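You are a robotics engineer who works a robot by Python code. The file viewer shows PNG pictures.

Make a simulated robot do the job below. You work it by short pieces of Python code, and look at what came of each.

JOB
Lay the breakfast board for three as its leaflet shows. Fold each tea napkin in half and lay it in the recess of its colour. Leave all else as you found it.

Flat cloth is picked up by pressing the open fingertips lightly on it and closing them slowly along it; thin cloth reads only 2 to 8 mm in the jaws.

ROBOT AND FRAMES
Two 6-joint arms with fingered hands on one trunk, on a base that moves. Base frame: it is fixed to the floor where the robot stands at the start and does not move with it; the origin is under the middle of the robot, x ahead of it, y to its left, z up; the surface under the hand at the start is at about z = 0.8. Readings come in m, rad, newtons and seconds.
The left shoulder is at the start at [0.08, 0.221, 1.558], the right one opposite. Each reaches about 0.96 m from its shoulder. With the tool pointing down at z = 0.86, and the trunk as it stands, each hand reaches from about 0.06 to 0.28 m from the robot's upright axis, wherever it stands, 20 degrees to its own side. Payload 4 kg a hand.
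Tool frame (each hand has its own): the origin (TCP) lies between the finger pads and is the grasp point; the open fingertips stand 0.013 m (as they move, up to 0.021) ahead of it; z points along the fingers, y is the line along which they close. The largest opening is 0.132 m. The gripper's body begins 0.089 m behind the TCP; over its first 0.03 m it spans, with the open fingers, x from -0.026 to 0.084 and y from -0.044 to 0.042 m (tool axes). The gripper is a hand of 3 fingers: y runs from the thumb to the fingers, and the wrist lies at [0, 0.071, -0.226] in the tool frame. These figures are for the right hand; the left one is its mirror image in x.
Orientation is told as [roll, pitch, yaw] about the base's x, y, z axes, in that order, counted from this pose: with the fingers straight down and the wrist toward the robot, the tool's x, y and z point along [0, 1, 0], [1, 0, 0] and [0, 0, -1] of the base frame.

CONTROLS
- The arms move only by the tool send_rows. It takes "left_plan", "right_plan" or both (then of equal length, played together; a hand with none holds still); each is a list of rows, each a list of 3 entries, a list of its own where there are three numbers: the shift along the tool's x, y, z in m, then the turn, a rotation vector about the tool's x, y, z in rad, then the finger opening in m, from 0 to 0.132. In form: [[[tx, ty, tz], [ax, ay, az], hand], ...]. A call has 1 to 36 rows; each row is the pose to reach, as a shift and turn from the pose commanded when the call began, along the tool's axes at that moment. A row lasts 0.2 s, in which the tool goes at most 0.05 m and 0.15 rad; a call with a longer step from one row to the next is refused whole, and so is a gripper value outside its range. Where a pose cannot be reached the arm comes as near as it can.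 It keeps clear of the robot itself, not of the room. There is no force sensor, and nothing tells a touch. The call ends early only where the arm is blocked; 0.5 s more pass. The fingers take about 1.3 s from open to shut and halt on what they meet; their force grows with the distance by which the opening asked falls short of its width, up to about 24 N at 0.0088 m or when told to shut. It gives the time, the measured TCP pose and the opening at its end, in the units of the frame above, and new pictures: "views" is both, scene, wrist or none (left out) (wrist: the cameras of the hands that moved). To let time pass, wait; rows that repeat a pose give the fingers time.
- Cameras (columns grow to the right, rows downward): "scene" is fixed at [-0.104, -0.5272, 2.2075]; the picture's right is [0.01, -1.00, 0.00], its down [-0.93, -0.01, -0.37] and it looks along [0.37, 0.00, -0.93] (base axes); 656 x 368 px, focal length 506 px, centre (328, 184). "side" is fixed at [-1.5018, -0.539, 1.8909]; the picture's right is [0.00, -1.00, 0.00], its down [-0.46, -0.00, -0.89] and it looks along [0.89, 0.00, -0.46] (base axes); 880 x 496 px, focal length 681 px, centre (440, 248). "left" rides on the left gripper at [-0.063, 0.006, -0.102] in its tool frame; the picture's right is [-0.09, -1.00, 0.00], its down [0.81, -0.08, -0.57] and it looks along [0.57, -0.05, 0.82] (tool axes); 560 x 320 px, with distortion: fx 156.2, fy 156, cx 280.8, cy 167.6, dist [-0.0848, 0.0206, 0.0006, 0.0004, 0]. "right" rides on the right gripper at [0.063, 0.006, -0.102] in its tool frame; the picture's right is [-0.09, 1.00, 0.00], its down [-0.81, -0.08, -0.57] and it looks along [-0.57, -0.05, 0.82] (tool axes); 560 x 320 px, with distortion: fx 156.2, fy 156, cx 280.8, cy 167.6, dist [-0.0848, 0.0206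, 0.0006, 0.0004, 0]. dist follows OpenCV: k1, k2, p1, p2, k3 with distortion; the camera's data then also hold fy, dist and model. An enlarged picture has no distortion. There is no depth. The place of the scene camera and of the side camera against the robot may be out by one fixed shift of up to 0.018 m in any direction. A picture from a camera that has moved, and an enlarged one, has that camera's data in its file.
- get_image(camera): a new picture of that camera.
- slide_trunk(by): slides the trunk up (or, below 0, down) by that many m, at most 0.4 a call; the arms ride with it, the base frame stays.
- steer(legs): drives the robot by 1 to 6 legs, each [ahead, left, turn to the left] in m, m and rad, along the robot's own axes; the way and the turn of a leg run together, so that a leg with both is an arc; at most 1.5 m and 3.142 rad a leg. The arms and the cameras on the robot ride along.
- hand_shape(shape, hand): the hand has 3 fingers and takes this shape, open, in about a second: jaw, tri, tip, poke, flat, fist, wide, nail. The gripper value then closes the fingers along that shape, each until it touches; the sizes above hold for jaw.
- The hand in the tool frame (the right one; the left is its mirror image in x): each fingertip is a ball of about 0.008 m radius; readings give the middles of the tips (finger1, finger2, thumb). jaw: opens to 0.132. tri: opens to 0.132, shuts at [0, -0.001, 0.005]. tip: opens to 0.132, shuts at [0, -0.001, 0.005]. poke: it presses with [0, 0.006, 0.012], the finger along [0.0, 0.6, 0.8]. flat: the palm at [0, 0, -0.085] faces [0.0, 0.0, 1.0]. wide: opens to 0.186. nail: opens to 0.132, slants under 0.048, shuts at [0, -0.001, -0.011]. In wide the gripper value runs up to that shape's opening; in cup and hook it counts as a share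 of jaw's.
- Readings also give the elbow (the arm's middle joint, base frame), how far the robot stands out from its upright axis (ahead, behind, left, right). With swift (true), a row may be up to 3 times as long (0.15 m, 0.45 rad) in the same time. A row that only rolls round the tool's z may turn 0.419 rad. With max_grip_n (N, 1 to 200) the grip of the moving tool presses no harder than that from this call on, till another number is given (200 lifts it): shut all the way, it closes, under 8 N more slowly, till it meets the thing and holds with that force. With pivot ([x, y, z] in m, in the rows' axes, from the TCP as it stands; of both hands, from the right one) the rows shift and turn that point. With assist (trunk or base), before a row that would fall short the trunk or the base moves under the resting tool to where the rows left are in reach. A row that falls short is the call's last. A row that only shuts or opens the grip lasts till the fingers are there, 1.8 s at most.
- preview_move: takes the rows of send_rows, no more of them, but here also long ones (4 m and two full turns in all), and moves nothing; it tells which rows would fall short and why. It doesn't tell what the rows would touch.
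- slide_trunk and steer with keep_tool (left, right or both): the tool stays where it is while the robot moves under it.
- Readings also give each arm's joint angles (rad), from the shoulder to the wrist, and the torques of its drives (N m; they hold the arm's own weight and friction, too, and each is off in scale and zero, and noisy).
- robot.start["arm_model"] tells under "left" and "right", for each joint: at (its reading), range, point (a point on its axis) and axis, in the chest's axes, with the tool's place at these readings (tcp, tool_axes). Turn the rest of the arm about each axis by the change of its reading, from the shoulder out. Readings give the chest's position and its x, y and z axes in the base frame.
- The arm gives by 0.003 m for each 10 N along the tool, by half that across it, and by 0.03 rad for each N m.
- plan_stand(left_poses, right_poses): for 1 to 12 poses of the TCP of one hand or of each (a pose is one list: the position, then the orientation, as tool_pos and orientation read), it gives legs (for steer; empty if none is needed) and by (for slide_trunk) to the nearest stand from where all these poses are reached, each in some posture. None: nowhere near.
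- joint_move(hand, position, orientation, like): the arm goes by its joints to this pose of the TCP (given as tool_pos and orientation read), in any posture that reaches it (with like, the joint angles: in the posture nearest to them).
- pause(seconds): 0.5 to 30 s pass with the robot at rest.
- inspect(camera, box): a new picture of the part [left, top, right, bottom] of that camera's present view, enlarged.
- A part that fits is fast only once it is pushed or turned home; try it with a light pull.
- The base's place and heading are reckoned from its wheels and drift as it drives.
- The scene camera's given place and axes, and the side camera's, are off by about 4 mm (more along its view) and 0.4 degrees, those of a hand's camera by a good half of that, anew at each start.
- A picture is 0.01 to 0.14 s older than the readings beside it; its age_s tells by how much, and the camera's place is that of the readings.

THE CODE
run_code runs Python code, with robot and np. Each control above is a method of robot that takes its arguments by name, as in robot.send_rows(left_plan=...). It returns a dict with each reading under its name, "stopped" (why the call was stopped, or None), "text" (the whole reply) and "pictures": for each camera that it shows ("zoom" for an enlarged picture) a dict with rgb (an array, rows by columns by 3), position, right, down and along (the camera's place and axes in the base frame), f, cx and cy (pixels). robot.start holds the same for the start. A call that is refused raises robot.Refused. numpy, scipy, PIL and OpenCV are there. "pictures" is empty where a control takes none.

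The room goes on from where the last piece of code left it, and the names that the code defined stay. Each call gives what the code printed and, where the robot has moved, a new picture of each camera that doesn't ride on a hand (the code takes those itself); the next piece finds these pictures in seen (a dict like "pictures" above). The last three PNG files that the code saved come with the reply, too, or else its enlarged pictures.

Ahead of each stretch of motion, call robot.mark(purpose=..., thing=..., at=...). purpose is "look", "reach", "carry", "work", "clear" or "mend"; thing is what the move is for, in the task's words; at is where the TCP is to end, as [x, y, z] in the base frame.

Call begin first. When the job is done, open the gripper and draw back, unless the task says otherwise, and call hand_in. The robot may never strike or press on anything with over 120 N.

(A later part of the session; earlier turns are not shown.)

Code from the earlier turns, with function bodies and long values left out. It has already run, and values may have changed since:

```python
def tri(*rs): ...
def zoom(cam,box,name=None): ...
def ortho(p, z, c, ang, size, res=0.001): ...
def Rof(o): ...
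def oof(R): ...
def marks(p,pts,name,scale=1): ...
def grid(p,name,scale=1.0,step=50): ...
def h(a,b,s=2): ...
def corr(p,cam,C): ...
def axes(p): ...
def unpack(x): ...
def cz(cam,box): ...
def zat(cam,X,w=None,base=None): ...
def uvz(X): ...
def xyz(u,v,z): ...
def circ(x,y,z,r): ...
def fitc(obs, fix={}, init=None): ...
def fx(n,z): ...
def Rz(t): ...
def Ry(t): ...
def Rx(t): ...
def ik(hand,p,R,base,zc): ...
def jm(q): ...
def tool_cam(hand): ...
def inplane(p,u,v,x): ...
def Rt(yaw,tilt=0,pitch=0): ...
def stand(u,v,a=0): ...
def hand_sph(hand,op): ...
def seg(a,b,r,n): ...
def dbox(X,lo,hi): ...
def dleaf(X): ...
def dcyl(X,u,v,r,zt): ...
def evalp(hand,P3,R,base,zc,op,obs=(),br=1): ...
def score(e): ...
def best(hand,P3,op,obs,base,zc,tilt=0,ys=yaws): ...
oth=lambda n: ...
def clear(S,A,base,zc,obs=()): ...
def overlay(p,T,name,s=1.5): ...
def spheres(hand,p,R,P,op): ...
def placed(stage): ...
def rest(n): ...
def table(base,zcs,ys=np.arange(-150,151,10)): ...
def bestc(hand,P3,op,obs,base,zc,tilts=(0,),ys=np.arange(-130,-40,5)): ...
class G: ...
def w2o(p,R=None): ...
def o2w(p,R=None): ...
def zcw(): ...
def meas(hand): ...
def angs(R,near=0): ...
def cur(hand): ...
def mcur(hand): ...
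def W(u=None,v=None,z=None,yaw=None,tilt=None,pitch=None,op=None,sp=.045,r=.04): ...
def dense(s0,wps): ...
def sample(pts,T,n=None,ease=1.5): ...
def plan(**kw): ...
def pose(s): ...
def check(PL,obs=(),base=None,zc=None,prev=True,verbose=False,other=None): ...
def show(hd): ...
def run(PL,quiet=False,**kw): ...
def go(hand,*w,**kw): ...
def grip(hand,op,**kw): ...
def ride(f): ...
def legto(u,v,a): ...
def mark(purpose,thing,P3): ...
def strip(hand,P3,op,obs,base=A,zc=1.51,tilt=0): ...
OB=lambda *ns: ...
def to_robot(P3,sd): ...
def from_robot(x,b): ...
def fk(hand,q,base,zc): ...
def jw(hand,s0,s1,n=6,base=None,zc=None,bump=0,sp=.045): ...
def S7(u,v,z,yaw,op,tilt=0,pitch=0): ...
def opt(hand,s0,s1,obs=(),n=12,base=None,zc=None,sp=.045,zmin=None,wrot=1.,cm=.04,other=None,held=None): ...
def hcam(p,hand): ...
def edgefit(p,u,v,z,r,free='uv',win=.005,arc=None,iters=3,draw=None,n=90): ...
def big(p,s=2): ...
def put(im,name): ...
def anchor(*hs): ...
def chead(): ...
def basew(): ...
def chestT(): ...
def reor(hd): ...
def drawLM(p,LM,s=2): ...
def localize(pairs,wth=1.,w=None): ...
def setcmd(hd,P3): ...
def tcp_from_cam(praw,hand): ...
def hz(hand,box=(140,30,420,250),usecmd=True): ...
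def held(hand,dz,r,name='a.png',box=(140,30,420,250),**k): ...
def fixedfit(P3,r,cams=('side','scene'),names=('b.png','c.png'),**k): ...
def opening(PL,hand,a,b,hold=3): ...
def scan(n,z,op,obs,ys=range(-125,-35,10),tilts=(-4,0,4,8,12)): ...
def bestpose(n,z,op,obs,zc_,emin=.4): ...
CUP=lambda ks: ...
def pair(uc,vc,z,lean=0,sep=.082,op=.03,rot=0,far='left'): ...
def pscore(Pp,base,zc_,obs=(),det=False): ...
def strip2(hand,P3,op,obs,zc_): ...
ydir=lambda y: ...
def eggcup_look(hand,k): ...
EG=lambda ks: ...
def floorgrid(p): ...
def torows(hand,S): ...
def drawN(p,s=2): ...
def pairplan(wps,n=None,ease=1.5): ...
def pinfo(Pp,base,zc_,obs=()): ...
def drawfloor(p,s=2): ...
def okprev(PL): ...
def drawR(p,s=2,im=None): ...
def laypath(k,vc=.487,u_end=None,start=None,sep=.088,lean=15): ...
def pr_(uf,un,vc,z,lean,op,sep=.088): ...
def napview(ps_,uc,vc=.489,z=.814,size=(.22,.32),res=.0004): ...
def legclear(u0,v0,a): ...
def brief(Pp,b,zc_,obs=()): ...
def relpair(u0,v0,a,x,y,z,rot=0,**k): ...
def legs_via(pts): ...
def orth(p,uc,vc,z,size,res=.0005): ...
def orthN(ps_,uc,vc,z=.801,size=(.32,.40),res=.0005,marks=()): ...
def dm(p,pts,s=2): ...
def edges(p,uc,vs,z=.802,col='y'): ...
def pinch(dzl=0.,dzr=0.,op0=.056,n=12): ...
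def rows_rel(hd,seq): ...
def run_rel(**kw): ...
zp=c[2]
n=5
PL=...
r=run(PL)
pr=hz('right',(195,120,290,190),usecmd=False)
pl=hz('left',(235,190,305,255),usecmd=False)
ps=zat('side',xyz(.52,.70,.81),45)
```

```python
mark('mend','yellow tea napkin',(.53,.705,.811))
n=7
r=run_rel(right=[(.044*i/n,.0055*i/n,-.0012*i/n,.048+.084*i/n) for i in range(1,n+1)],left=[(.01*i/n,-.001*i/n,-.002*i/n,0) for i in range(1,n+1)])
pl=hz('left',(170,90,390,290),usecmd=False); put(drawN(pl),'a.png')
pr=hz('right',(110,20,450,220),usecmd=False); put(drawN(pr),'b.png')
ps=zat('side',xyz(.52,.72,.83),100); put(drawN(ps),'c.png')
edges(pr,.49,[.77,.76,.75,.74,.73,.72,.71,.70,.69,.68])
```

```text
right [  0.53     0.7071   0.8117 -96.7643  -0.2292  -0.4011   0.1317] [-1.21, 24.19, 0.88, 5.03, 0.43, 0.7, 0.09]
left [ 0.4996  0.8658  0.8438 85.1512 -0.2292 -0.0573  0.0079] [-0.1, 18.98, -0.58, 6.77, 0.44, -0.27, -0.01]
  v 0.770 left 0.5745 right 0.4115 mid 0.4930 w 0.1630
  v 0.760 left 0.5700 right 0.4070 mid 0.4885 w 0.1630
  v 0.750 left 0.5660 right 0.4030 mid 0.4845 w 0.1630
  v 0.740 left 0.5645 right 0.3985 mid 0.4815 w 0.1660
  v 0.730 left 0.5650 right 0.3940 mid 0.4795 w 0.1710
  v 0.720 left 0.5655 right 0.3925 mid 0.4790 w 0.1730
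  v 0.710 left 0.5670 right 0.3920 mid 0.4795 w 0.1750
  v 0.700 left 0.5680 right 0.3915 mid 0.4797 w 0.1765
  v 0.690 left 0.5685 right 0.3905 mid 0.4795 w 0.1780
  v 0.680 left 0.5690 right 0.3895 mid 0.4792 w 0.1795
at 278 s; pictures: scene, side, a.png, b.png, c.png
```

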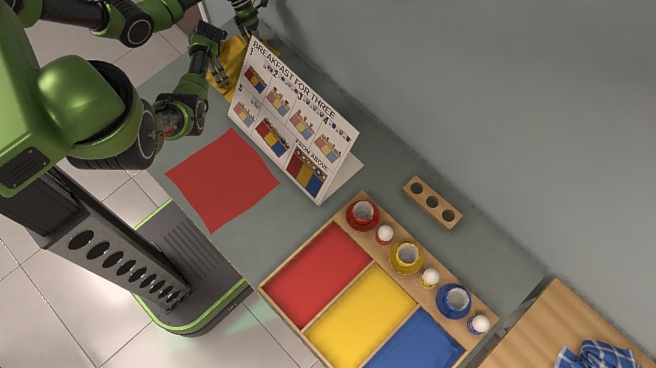

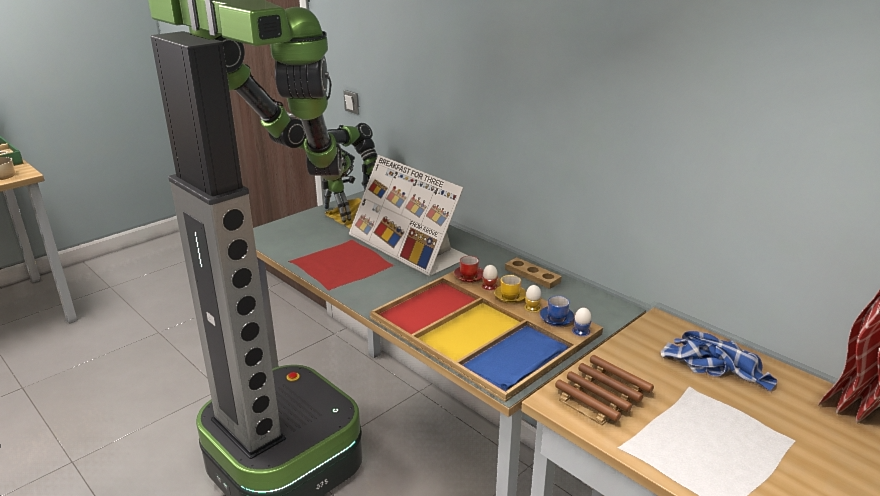

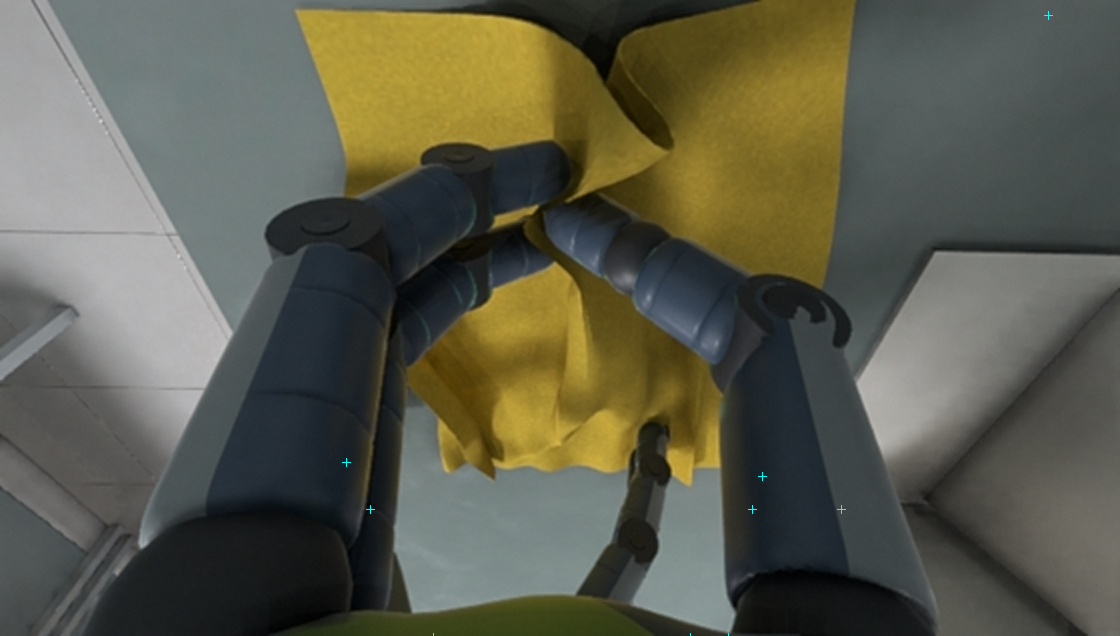

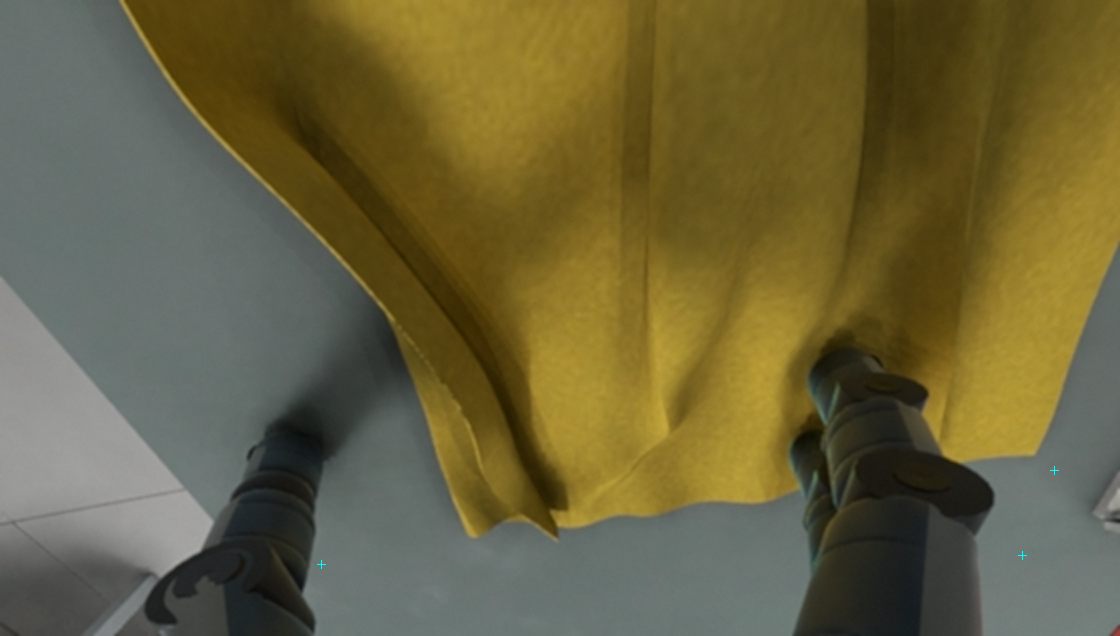

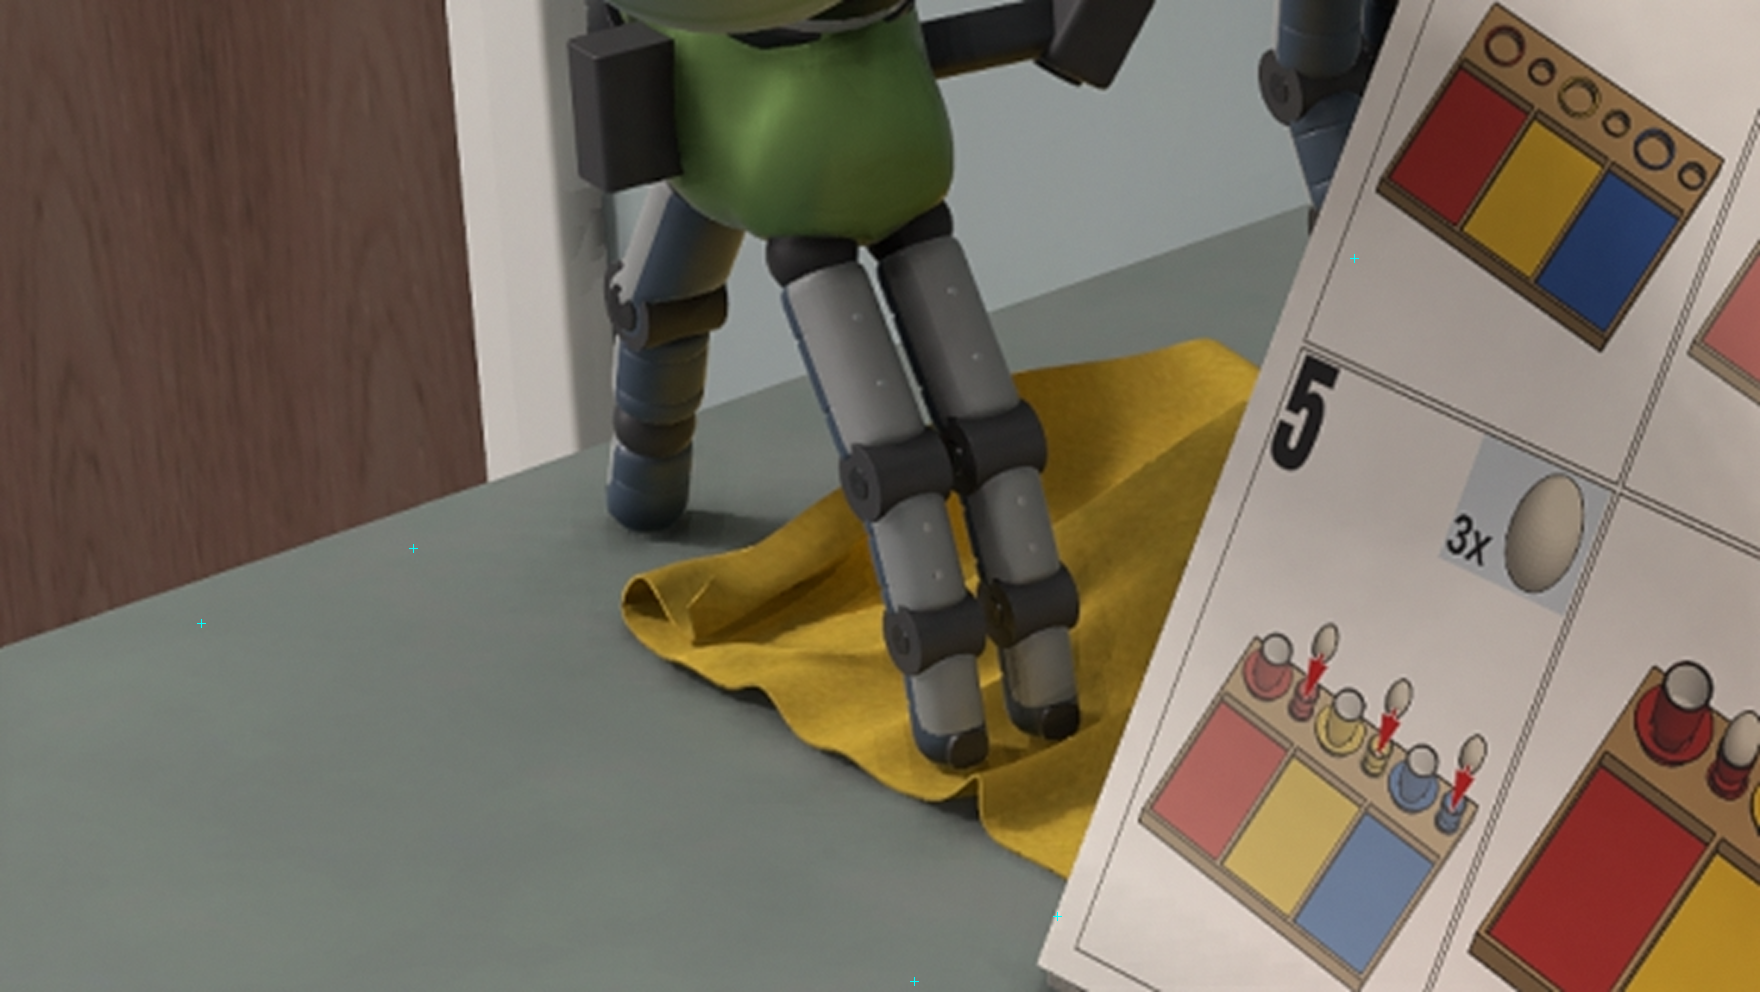

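```python
print(cur('right'),cur('left'))
PL=plan(right=[W(.5285,.705,zp+.028,op=.132,sp=.014,r=.004),W(.515,.703,zp+.05,op=.10,sp=.014,r=.012),W(.4865,.700,zp+.045,-97,pitch=-.5,op=.045,sp=.009,r=.006),W(z=zp+.0012,sp=.011)],left=[W(.499,.865,.845,sp=.0004),W(.49,.866,.847,sp=.002)])
check(PL,verbose=True)
```

```text
[  0.5305   0.7055   0.8087 -97.       0.      -0.6      0.132 ] [ 0.5     0.865   0.845  85.7981  0.      0.      0.    ]
1 [ 0.5    0.865  0.845 85.798  0.     0.     0.   ] [ 0.08  0.54  0.87  0.69 -1.54  1.35] {'wall': 19, 'leaf': 142, 'table': 100, 'col': 180, 'obj': 1000}
2 [ 0.5    0.865  0.845 85.798  0.     0.     0.   ] [ 0.08  0.54  0.87  0.69 -1.54  1.35] {'wall': 19, 'leaf': 142, 'table': 100, 'col': 180, 'obj': 1000}
3 [ 0.499  0.865  0.845 85.798  0.     0.     0.   ] [ 0.08  0.54  0.87  0.69 -1.54  1.35] {'wall': 19, 'leaf': 142, 'table': 100, 'col': 180, 'obj': 1000}
4 [ 0.499  0.865  0.845 85.798  0.     0.     0.   ] [ 0.08  0.54  0.87  0.69 -1.54  1.35] {'wall': 19, 'leaf': 142, 'table': 100, 'col': 180, 'obj': 1000}
5 [ 0.498  0.865  0.845 85.798  0.     0.     0.   ] [ 0.08  0.54  0.87  0.69 -1.54  1.36] {'wall': 19, 'leaf': 141, 'table': 100, 'col': 180, 'obj': 1000}
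6 [ 0.497  0.865  0.845 85.798  0.     0.     0.   ] [ 0.08  0.54  0.87  0.69 -1.54  1.36] {'wall': 19, 'leaf': 141, 'table': 100, 'col': 180, 'obj': 1000}
7 [ 0.496  0.865  0.846 85.798  0.     0.     0.   ] [ 0.08  0.54  0.87  0.69 -1.54  1.36] {'wall': 19, 'leaf': 140, 'table': 100, 'col': 180, 'obj': 1000}
8 [ 0.495  0.865  0.846 85.798  0.     0.     0.   ] [ 0.07  0.54  0.88  0.69 -1.54  1.36] {'wall': 19, 'leaf': 139, 'table': 100, 'col': 179, 'obj': 1000}
9 [ 0.494  0.866  0.846 85.798  0.     0.     0.   ] [ 0.07  0.54  0.88  0.69 -1.54  1.36] {'wall': 19, 'leaf': 138, 'table': 101, 'col': 179, 'obj': 1000}
10 [ 0.493  0.866  0.846 85.798  0.     0.     0.   ] [ 0.07  0.54  0.88  0.69 -1.54  1.37] {'wall': 19, 'leaf': 137, 'table': 101, 'col': 179, 'obj': 1000}
11 [ 0.492  0.866  0.847 85.798  0.     0.     0.   ] [ 0.07  0.54  0.88  0.69 -1.54  1.37] {'wall': 18, 'leaf': 136, 'table': 101, 'col': 179, 'obj': 1000}
12 [ 0.49   0.866  0.847 85.798  0.     0.     0.   ] [ 0.06  0.54  0.88  0.69 -1.54  1.37] {'wall': 18, 'leaf': 135, 'table': 102, 'col': 179, 'obj': 1000}
13 [ 0.49   0.866  0.847 85.798  0.     0.     0.   ] [ 0.06  0.54  0.88  0.69 -1.54  1.37] {'wall': 18, 'leaf': 135, 'table': 102, 'col': 179, 'obj': 1000}
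left 13 rows {'wall': (18, 13), 'leaf': (135, 13), 'table': (100, 2), 'col': (179, 13), 'obj': (1000, 1)} jm [1.79 1.63 0.84 2.17 0.46 1.63] |q6|min 1.54 dq 0.00
1 [  0.53    0.705   0.813 -97.      0.     -0.6     0.132] [-0.78  0.49  0.85  0.55 -0.86  2.2 ] {'wall': 180, 'leaf': 61, 'table': 74, 'col': 98, 'obj': 1000}
2 [  0.529   0.705   0.825 -97.      0.     -0.6     0.132] [-0.78  0.47  0.92  0.53 -0.9   2.23] {'wall': 180, 'leaf': 63, 'table': 86, 'col': 96, 'obj': 1000}
3 [  0.528   0.705   0.838 -97.      0.     -0.6     0.13 ] [-0.77  0.46  0.99  0.51 -0.94  2.26] {'wall': 181, 'leaf': 65, 'table': 100, 'col': 93, 'obj': 1000}
4 [  0.521   0.704   0.849 -97.      0.     -0.6     0.114] [-0.77  0.43  1.06  0.5  -0.99  2.28] {'wall': 182, 'leaf': 64, 'table': 111, 'col': 90, 'obj': 1000}
5 [  0.513   0.703   0.856 -97.      0.     -0.589   0.097] [-0.76  0.4   1.12  0.5  -1.02  2.29] {'wall': 183, 'leaf': 60, 'table': 118, 'col': 88, 'obj': 1000}
6 [  0.505   0.702   0.857 -97.      0.     -0.564   0.08 ] [-0.75  0.38  1.16  0.5  -1.04  2.29] {'wall': 184, 'leaf': 55, 'table': 119, 'col': 86, 'obj': 1000}
7 [  0.496   0.701   0.855 -97.      0.     -0.535   0.064] [-0.73  0.36  1.18  0.5  -1.05  2.28] {'wall': 185, 'leaf': 50, 'table': 118, 'col': 85, 'obj': 1000}
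8 [  0.488   0.7     0.853 -97.      0.     -0.507   0.049] [-0.72  0.34  1.2   0.51 -1.06  2.27] {'wall': 185, 'leaf': 45, 'table': 115, 'col': 84, 'obj': 1000}
9 [  0.486   0.7     0.843 -97.      0.     -0.5     0.045] [-0.72  0.34  1.17  0.52 -1.03  2.25] {'wall': 186, 'leaf': 40, 'table': 105, 'col': 84, 'obj': 1000}
10 [  0.486   0.7     0.833 -97.      0.     -0.5     0.045] [-0.72  0.35  1.13  0.53 -1.    2.23] {'wall': 186, 'leaf': 36, 'table': 94, 'col': 85, 'obj': 1000}
11 [  0.486   0.7     0.823 -97.      0.     -0.5     0.045] [-0.72  0.36  1.09  0.54 -0.97  2.21] {'wall': 186, 'leaf': 32, 'table': 83, 'col': 86, 'obj': 1000}
12 [  0.486   0.7     0.813 -97.      0.     -0.5     0.045] [-0.72  0.36  1.05  0.55 -0.95  2.19] {'wall': 186, 'leaf': 28, 'table': 74, 'col': 87, 'obj': 1000}
13 [  0.486   0.7     0.81  -97.      0.     -0.5     0.045] [-0.72  0.37  1.04  0.55 -0.94  2.19] {'wall': 186, 'leaf': 27, 'table': 70, 'col': 87, 'obj': 1000}
right 13 rows {'wall': (180, 1), 'leaf': (27, 13), 'table': (70, 13), 'col': (84, 8), 'obj': (1000, 1)} jm [1.09 1.5  0.81 2.31 0.95 0.71] |q6|min 0.86 dq 0.08
arm-arm 5 mm row 3
preview: every row is in reach
at 281 s; pictures: scene, side
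```

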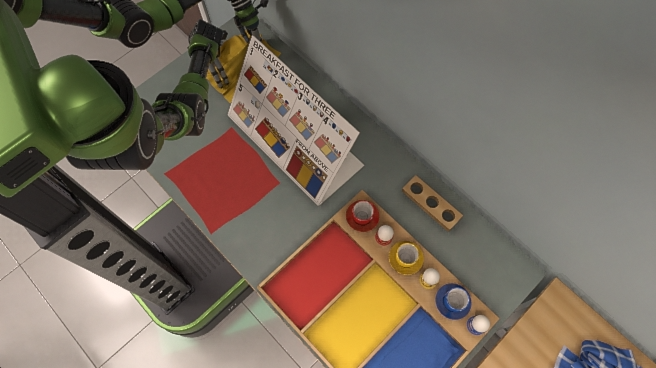

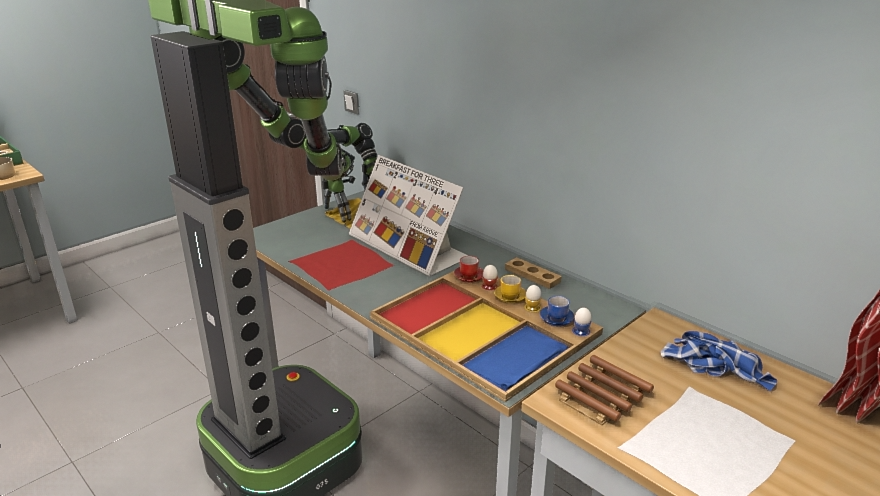

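```python
mark('reach','yellow tea napkin',(.4865,.70,.811))
r=run(PL); print(r['right_joint torques'],r['right_fingertips'])
pr=hz('right',(110,20,450,220),usecmd=False); put(drawN(pr),'b.png')
pl=hz('left',(200,150,360,270),usecmd=False); put(drawN(pl),'a.png')
ps=zat('side',xyz(.49,.72,.84),100); put(drawN(ps),'c.png')
```

```text
right meas [  0.4866   0.7005   0.8152 -96.5351  -0.2292  -0.4011   0.0455] err [ 0.0001  0.0005  0.0053  0.4649 -0.2292  0.0989] 
   tips [[0.0124, 0.0313, 0.0051], [-0.0122, 0.0311, 0.0047], [0.0007, -0.0309, 0.004]] q [-0.724, 0.372, 0.0, 1.042, 0.557, -0.942, 2.185] zc 1.4689
left meas [ 0.4908  0.8663  0.8463 85.1512 -0.2292 -0.0573  0.0082] err [ 0.0008  0.0003 -0.0007 -0.6469 -0.2292 -0.0573] 
   tips [[-0.0124, 0.0061, 0.0021], [0.0117, 0.0086, 0.0034], [-0.0003, -0.0037, -0.0007]] q [0.065, 0.534, 0.0, 0.88, 0.689, -1.539, 1.354] zc 1.4689
[0.33, 18.09, 0.61, 4.47, -0.3, 0.42, -0.09] [[0.0124, 0.0313, 0.0051], [-0.0122, 0.0311, 0.0047], [0.0007, -0.0309, 0.004]]
at 285 s; pictures: scene, side, b.png, a.png, c.png
```

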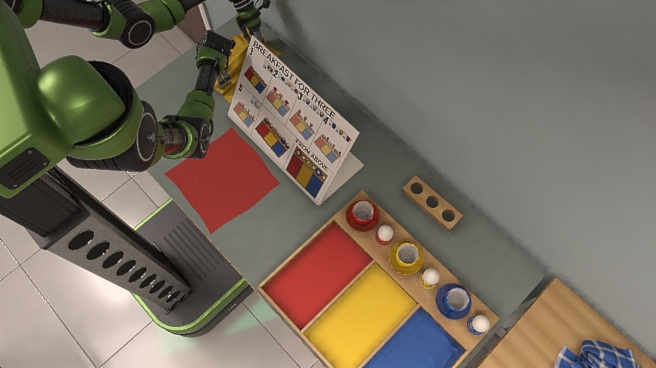

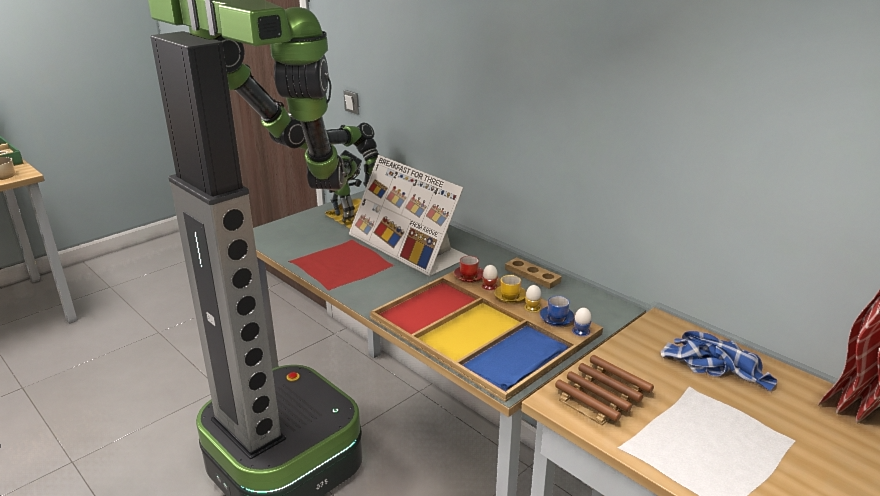

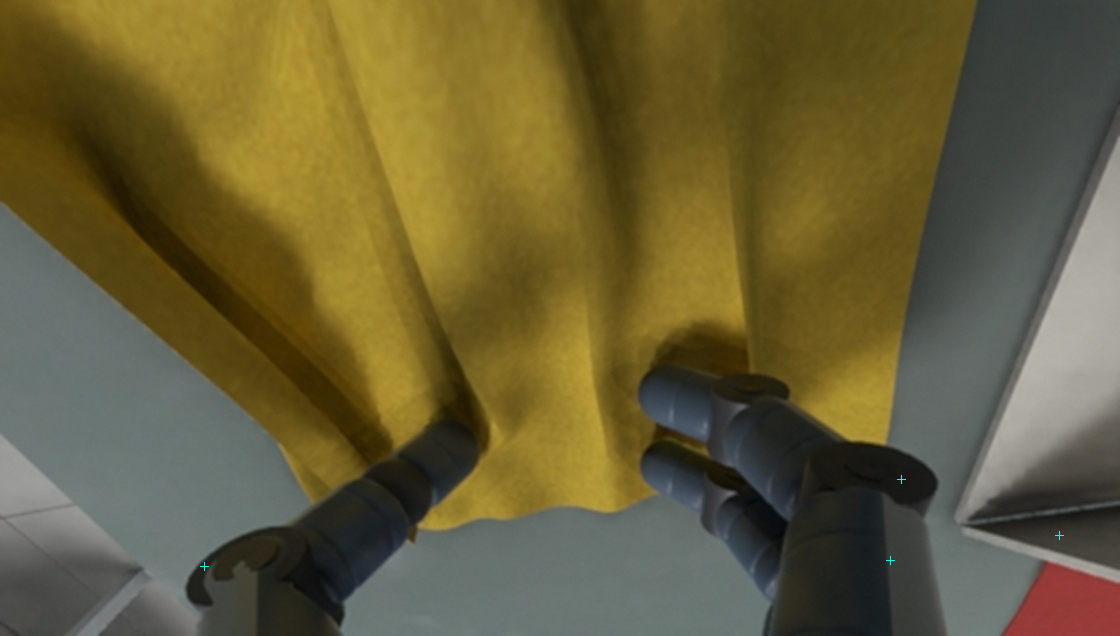

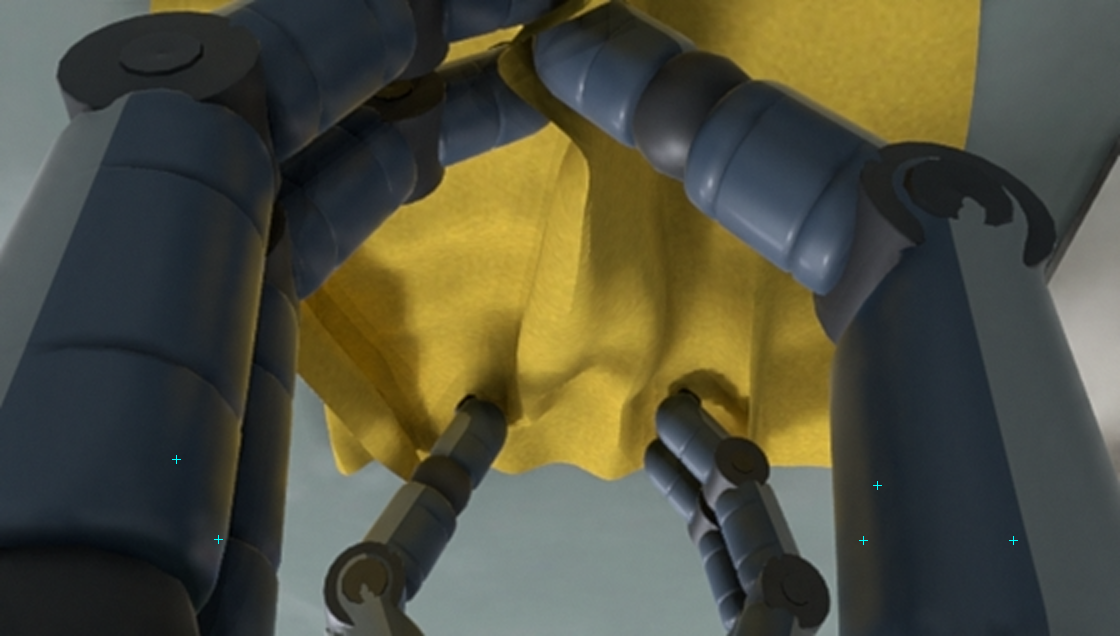

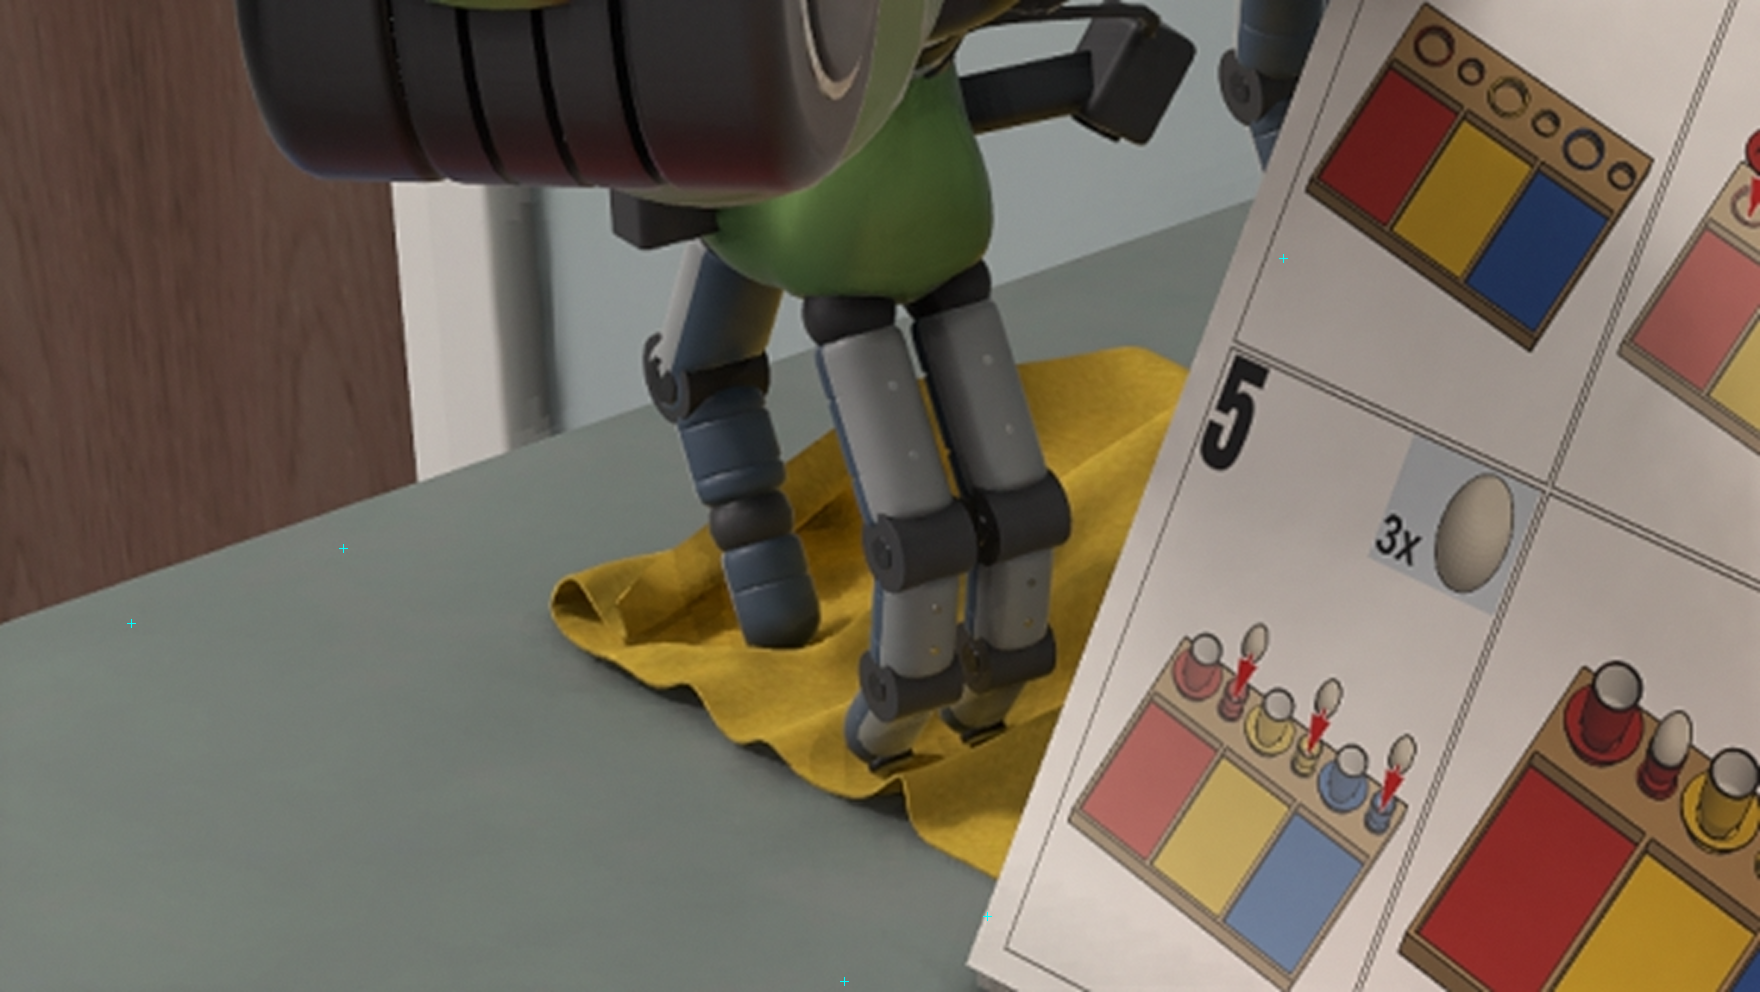

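```python
mark('work','yellow tea napkin',(.4865,.70,.811))
r=run_rel(right=[(0,0,0,o) for o in (.04,.035,.03,.025,.02)])
pr=hz('right',(200,70,360,190),usecmd=False); put(drawN(pr),'b.png')
pl=hz('left',(220,170,340,260),usecmd=False); put(drawN(pl),'a.png')
ps=zat('side',xyz(.49,.70,.82),60); put(big(ps,1),'c.png')
```

```text
right [  0.4856   0.7014   0.8114 -96.7068  -0.1146  -0.6876   0.0139] [-0.76, 20.59, 0.81, 4.94, 0.46, 0.16, 0.18]
at 288 s; pictures: scene, side, b.png, a.png, c.png
```

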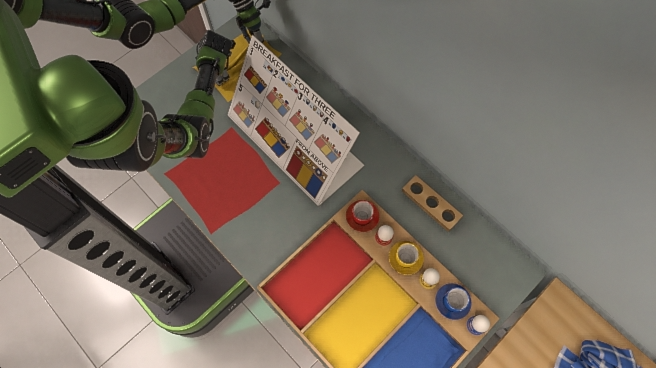

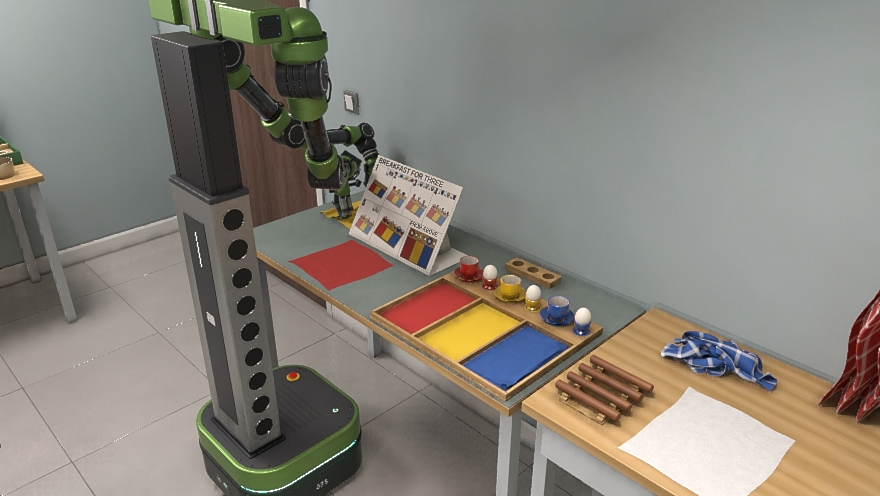

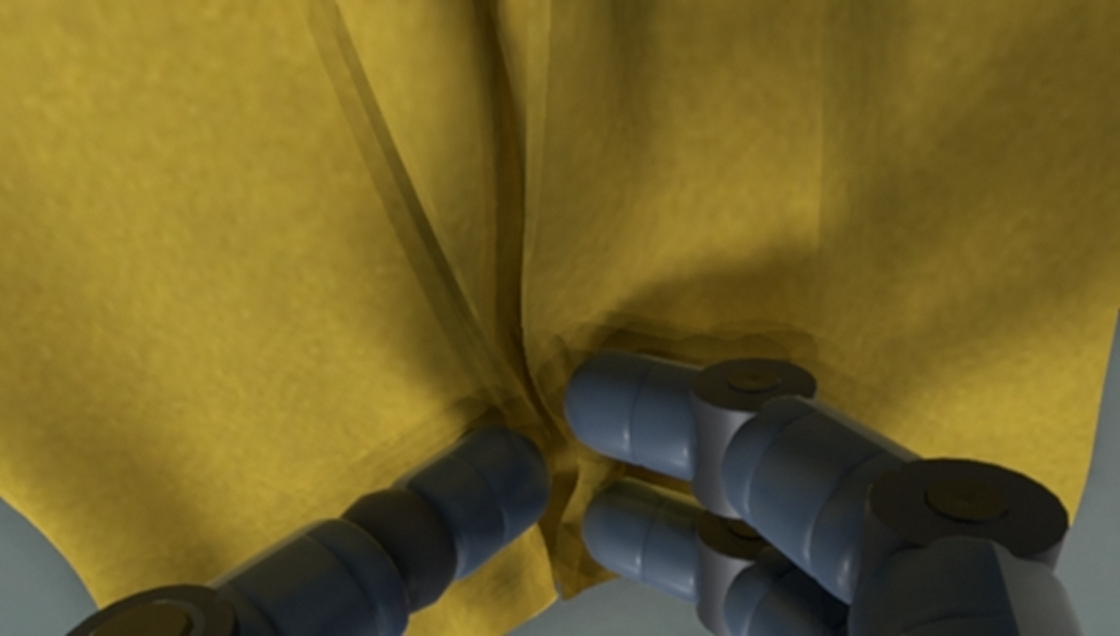

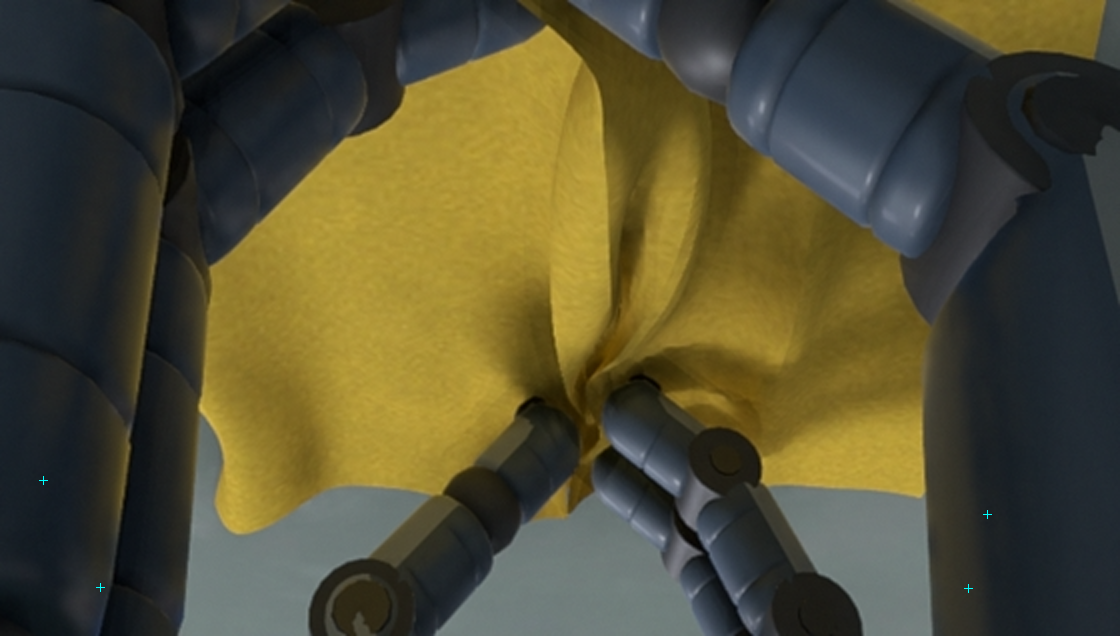

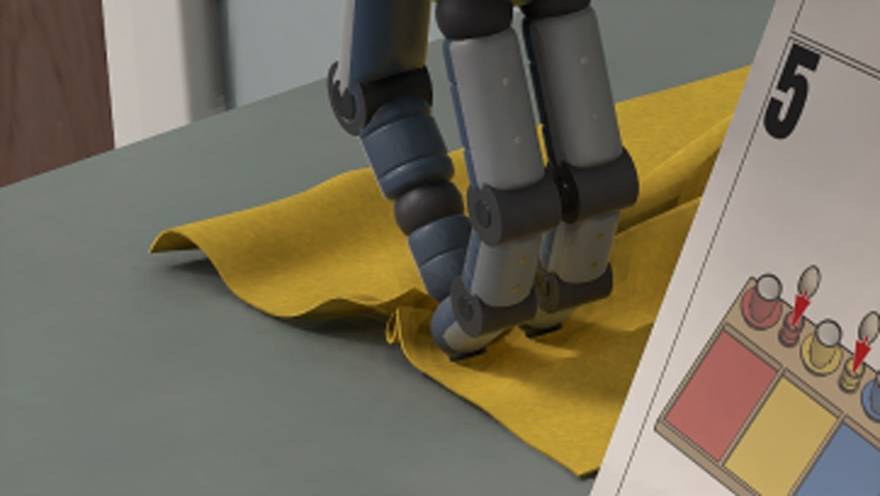

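```python
pl=hz('left',(150,70,410,290),usecmd=False); pr=hz('right',(110,0,450,200),usecmd=False)
ml,mr=mcur('left'),mcur('right')
mk=[tuple(ml[:2]),tuple(mr[:2])]
put(orthN([pl,pr],.49,.795,z=.802,size=(.32,.32),res=.0004,marks=mk),'a.png')
edges(pr,.49,[.77,.76,.75,.74,.73,.72,.71,.70,.69,.68])
ps=zat('side',xyz(.49,.70,.82),60); put(big(ps,1),'c.png')
pr=hz('right',(245,120,305,180),usecmd=False); put(big(pr,2),'b.png')
print(r['right_fingertips'])
```

```text
v 0.770 left 0.5845 right 0.3960 mid 0.4903 w 0.1885
  v 0.760 left 0.5845 right 0.3965 mid 0.4905 w 0.1880
  v 0.750 left 0.5845 right 0.3970 mid 0.4908 w 0.1875
  v 0.740 left 0.5850 right 0.3970 mid 0.4910 w 0.1880
  v 0.730 left 0.5860 right 0.3975 mid 0.4917 w 0.1885
  v 0.720 left 0.5865 right 0.3980 mid 0.4923 w 0.1885
  v 0.710 left 0.5830 right 0.3980 mid 0.4905 w 0.1850
  v 0.700 left 0.5810 right 0.3980 mid 0.4895 w 0.1830
  v 0.690 left 0.5805 right 0.3975 mid 0.4890 w 0.1830
  v 0.680 left 0.5045 right 0.3975 mid 0.4510 w 0.1070
[[0.0123, 0.0098, 0.0026], [-0.0119, 0.0105, 0.0021], [0.0005, -0.0069, -0.0004]]
at 288 s; pictures: a.png, c.png, b.png
```

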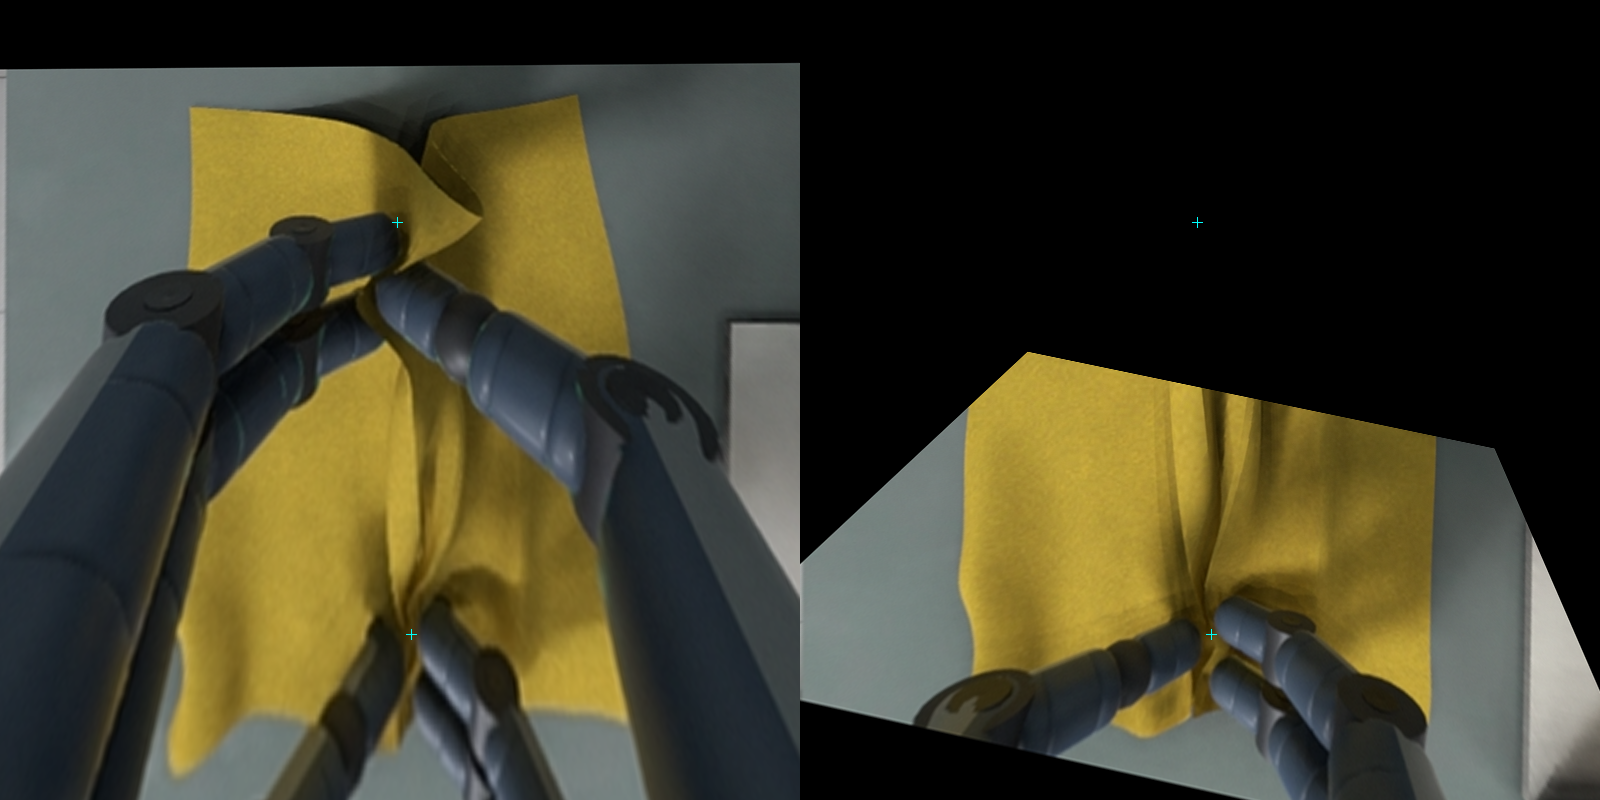

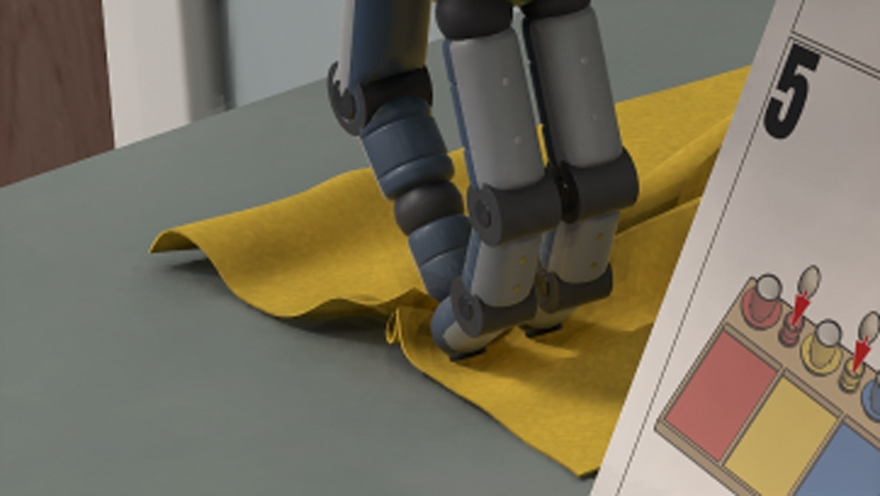

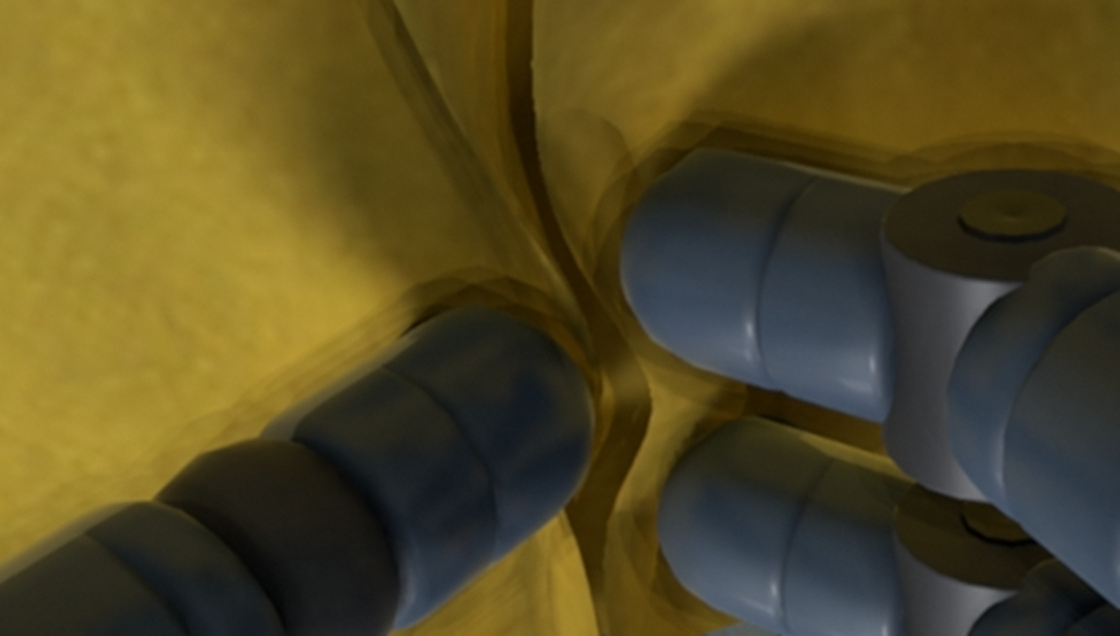

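```python
print(cur('right'),cur('left'))
mark('mend','yellow tea napkin',(.47,.698,.811))
n=5
r=run_rel(right=[(-.0165*i/n,-.002*i/n,0,.02+.031*i/n) for i in range(1,n+1)],left=[(0,-.006*i/n,.014*i/n,0) for i in range(1,n+1)])
pr=hz('right',(160,20,400,190),usecmd=False); put(drawN(pr),'b.png')
pl=hz('left',(200,150,360,270),usecmd=False); put(drawN(pl),'a.png')
ps=zat('side',xyz(.49,.70,.82),60); put(big(ps,1),'c.png')
pr=hz('right',(110,0,450,200),usecmd=False); edges(pr,.49,[.77,.75,.73,.72,.71,.70,.69])
```

```text
[  0.4865   0.7      0.8099 -97.       0.      -0.5      0.02  ] [ 0.49    0.866   0.847  85.7981  0.      0.      0.    ]
right [  0.471    0.6987   0.814  -96.6485  -0.0573  -0.3438   0.0535] [0.22, 15.9, 0.27, 4.01, -0.03, -0.17, 0.09]
left [ 0.4904  0.8596  0.8607 85.1512 -0.2292 -0.0573  0.0082] [-0.13, 19.49, -0.64, 6.51, 0.45, -0.22, -0.06]
  v 0.770 left 0.5765 right 0.3945 mid 0.4855 w 0.1820
  v 0.750 left 0.5770 right 0.3955 mid 0.4862 w 0.1815
  v 0.730 left 0.5795 right 0.3970 mid 0.4883 w 0.1825
  v 0.720 left 0.5820 right 0.3970 mid 0.4895 w 0.1850
  v 0.710 left 0.5815 right 0.3970 mid 0.4893 w 0.1845
  v 0.700 left 0.5750 right 0.3965 mid 0.4857 w 0.1785
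  v 0.690 left 0.5730 right 0.3960 mid 0.4845 w 0.1770
at 294 s; pictures: scene, side, b.png, a.png, c.png
```

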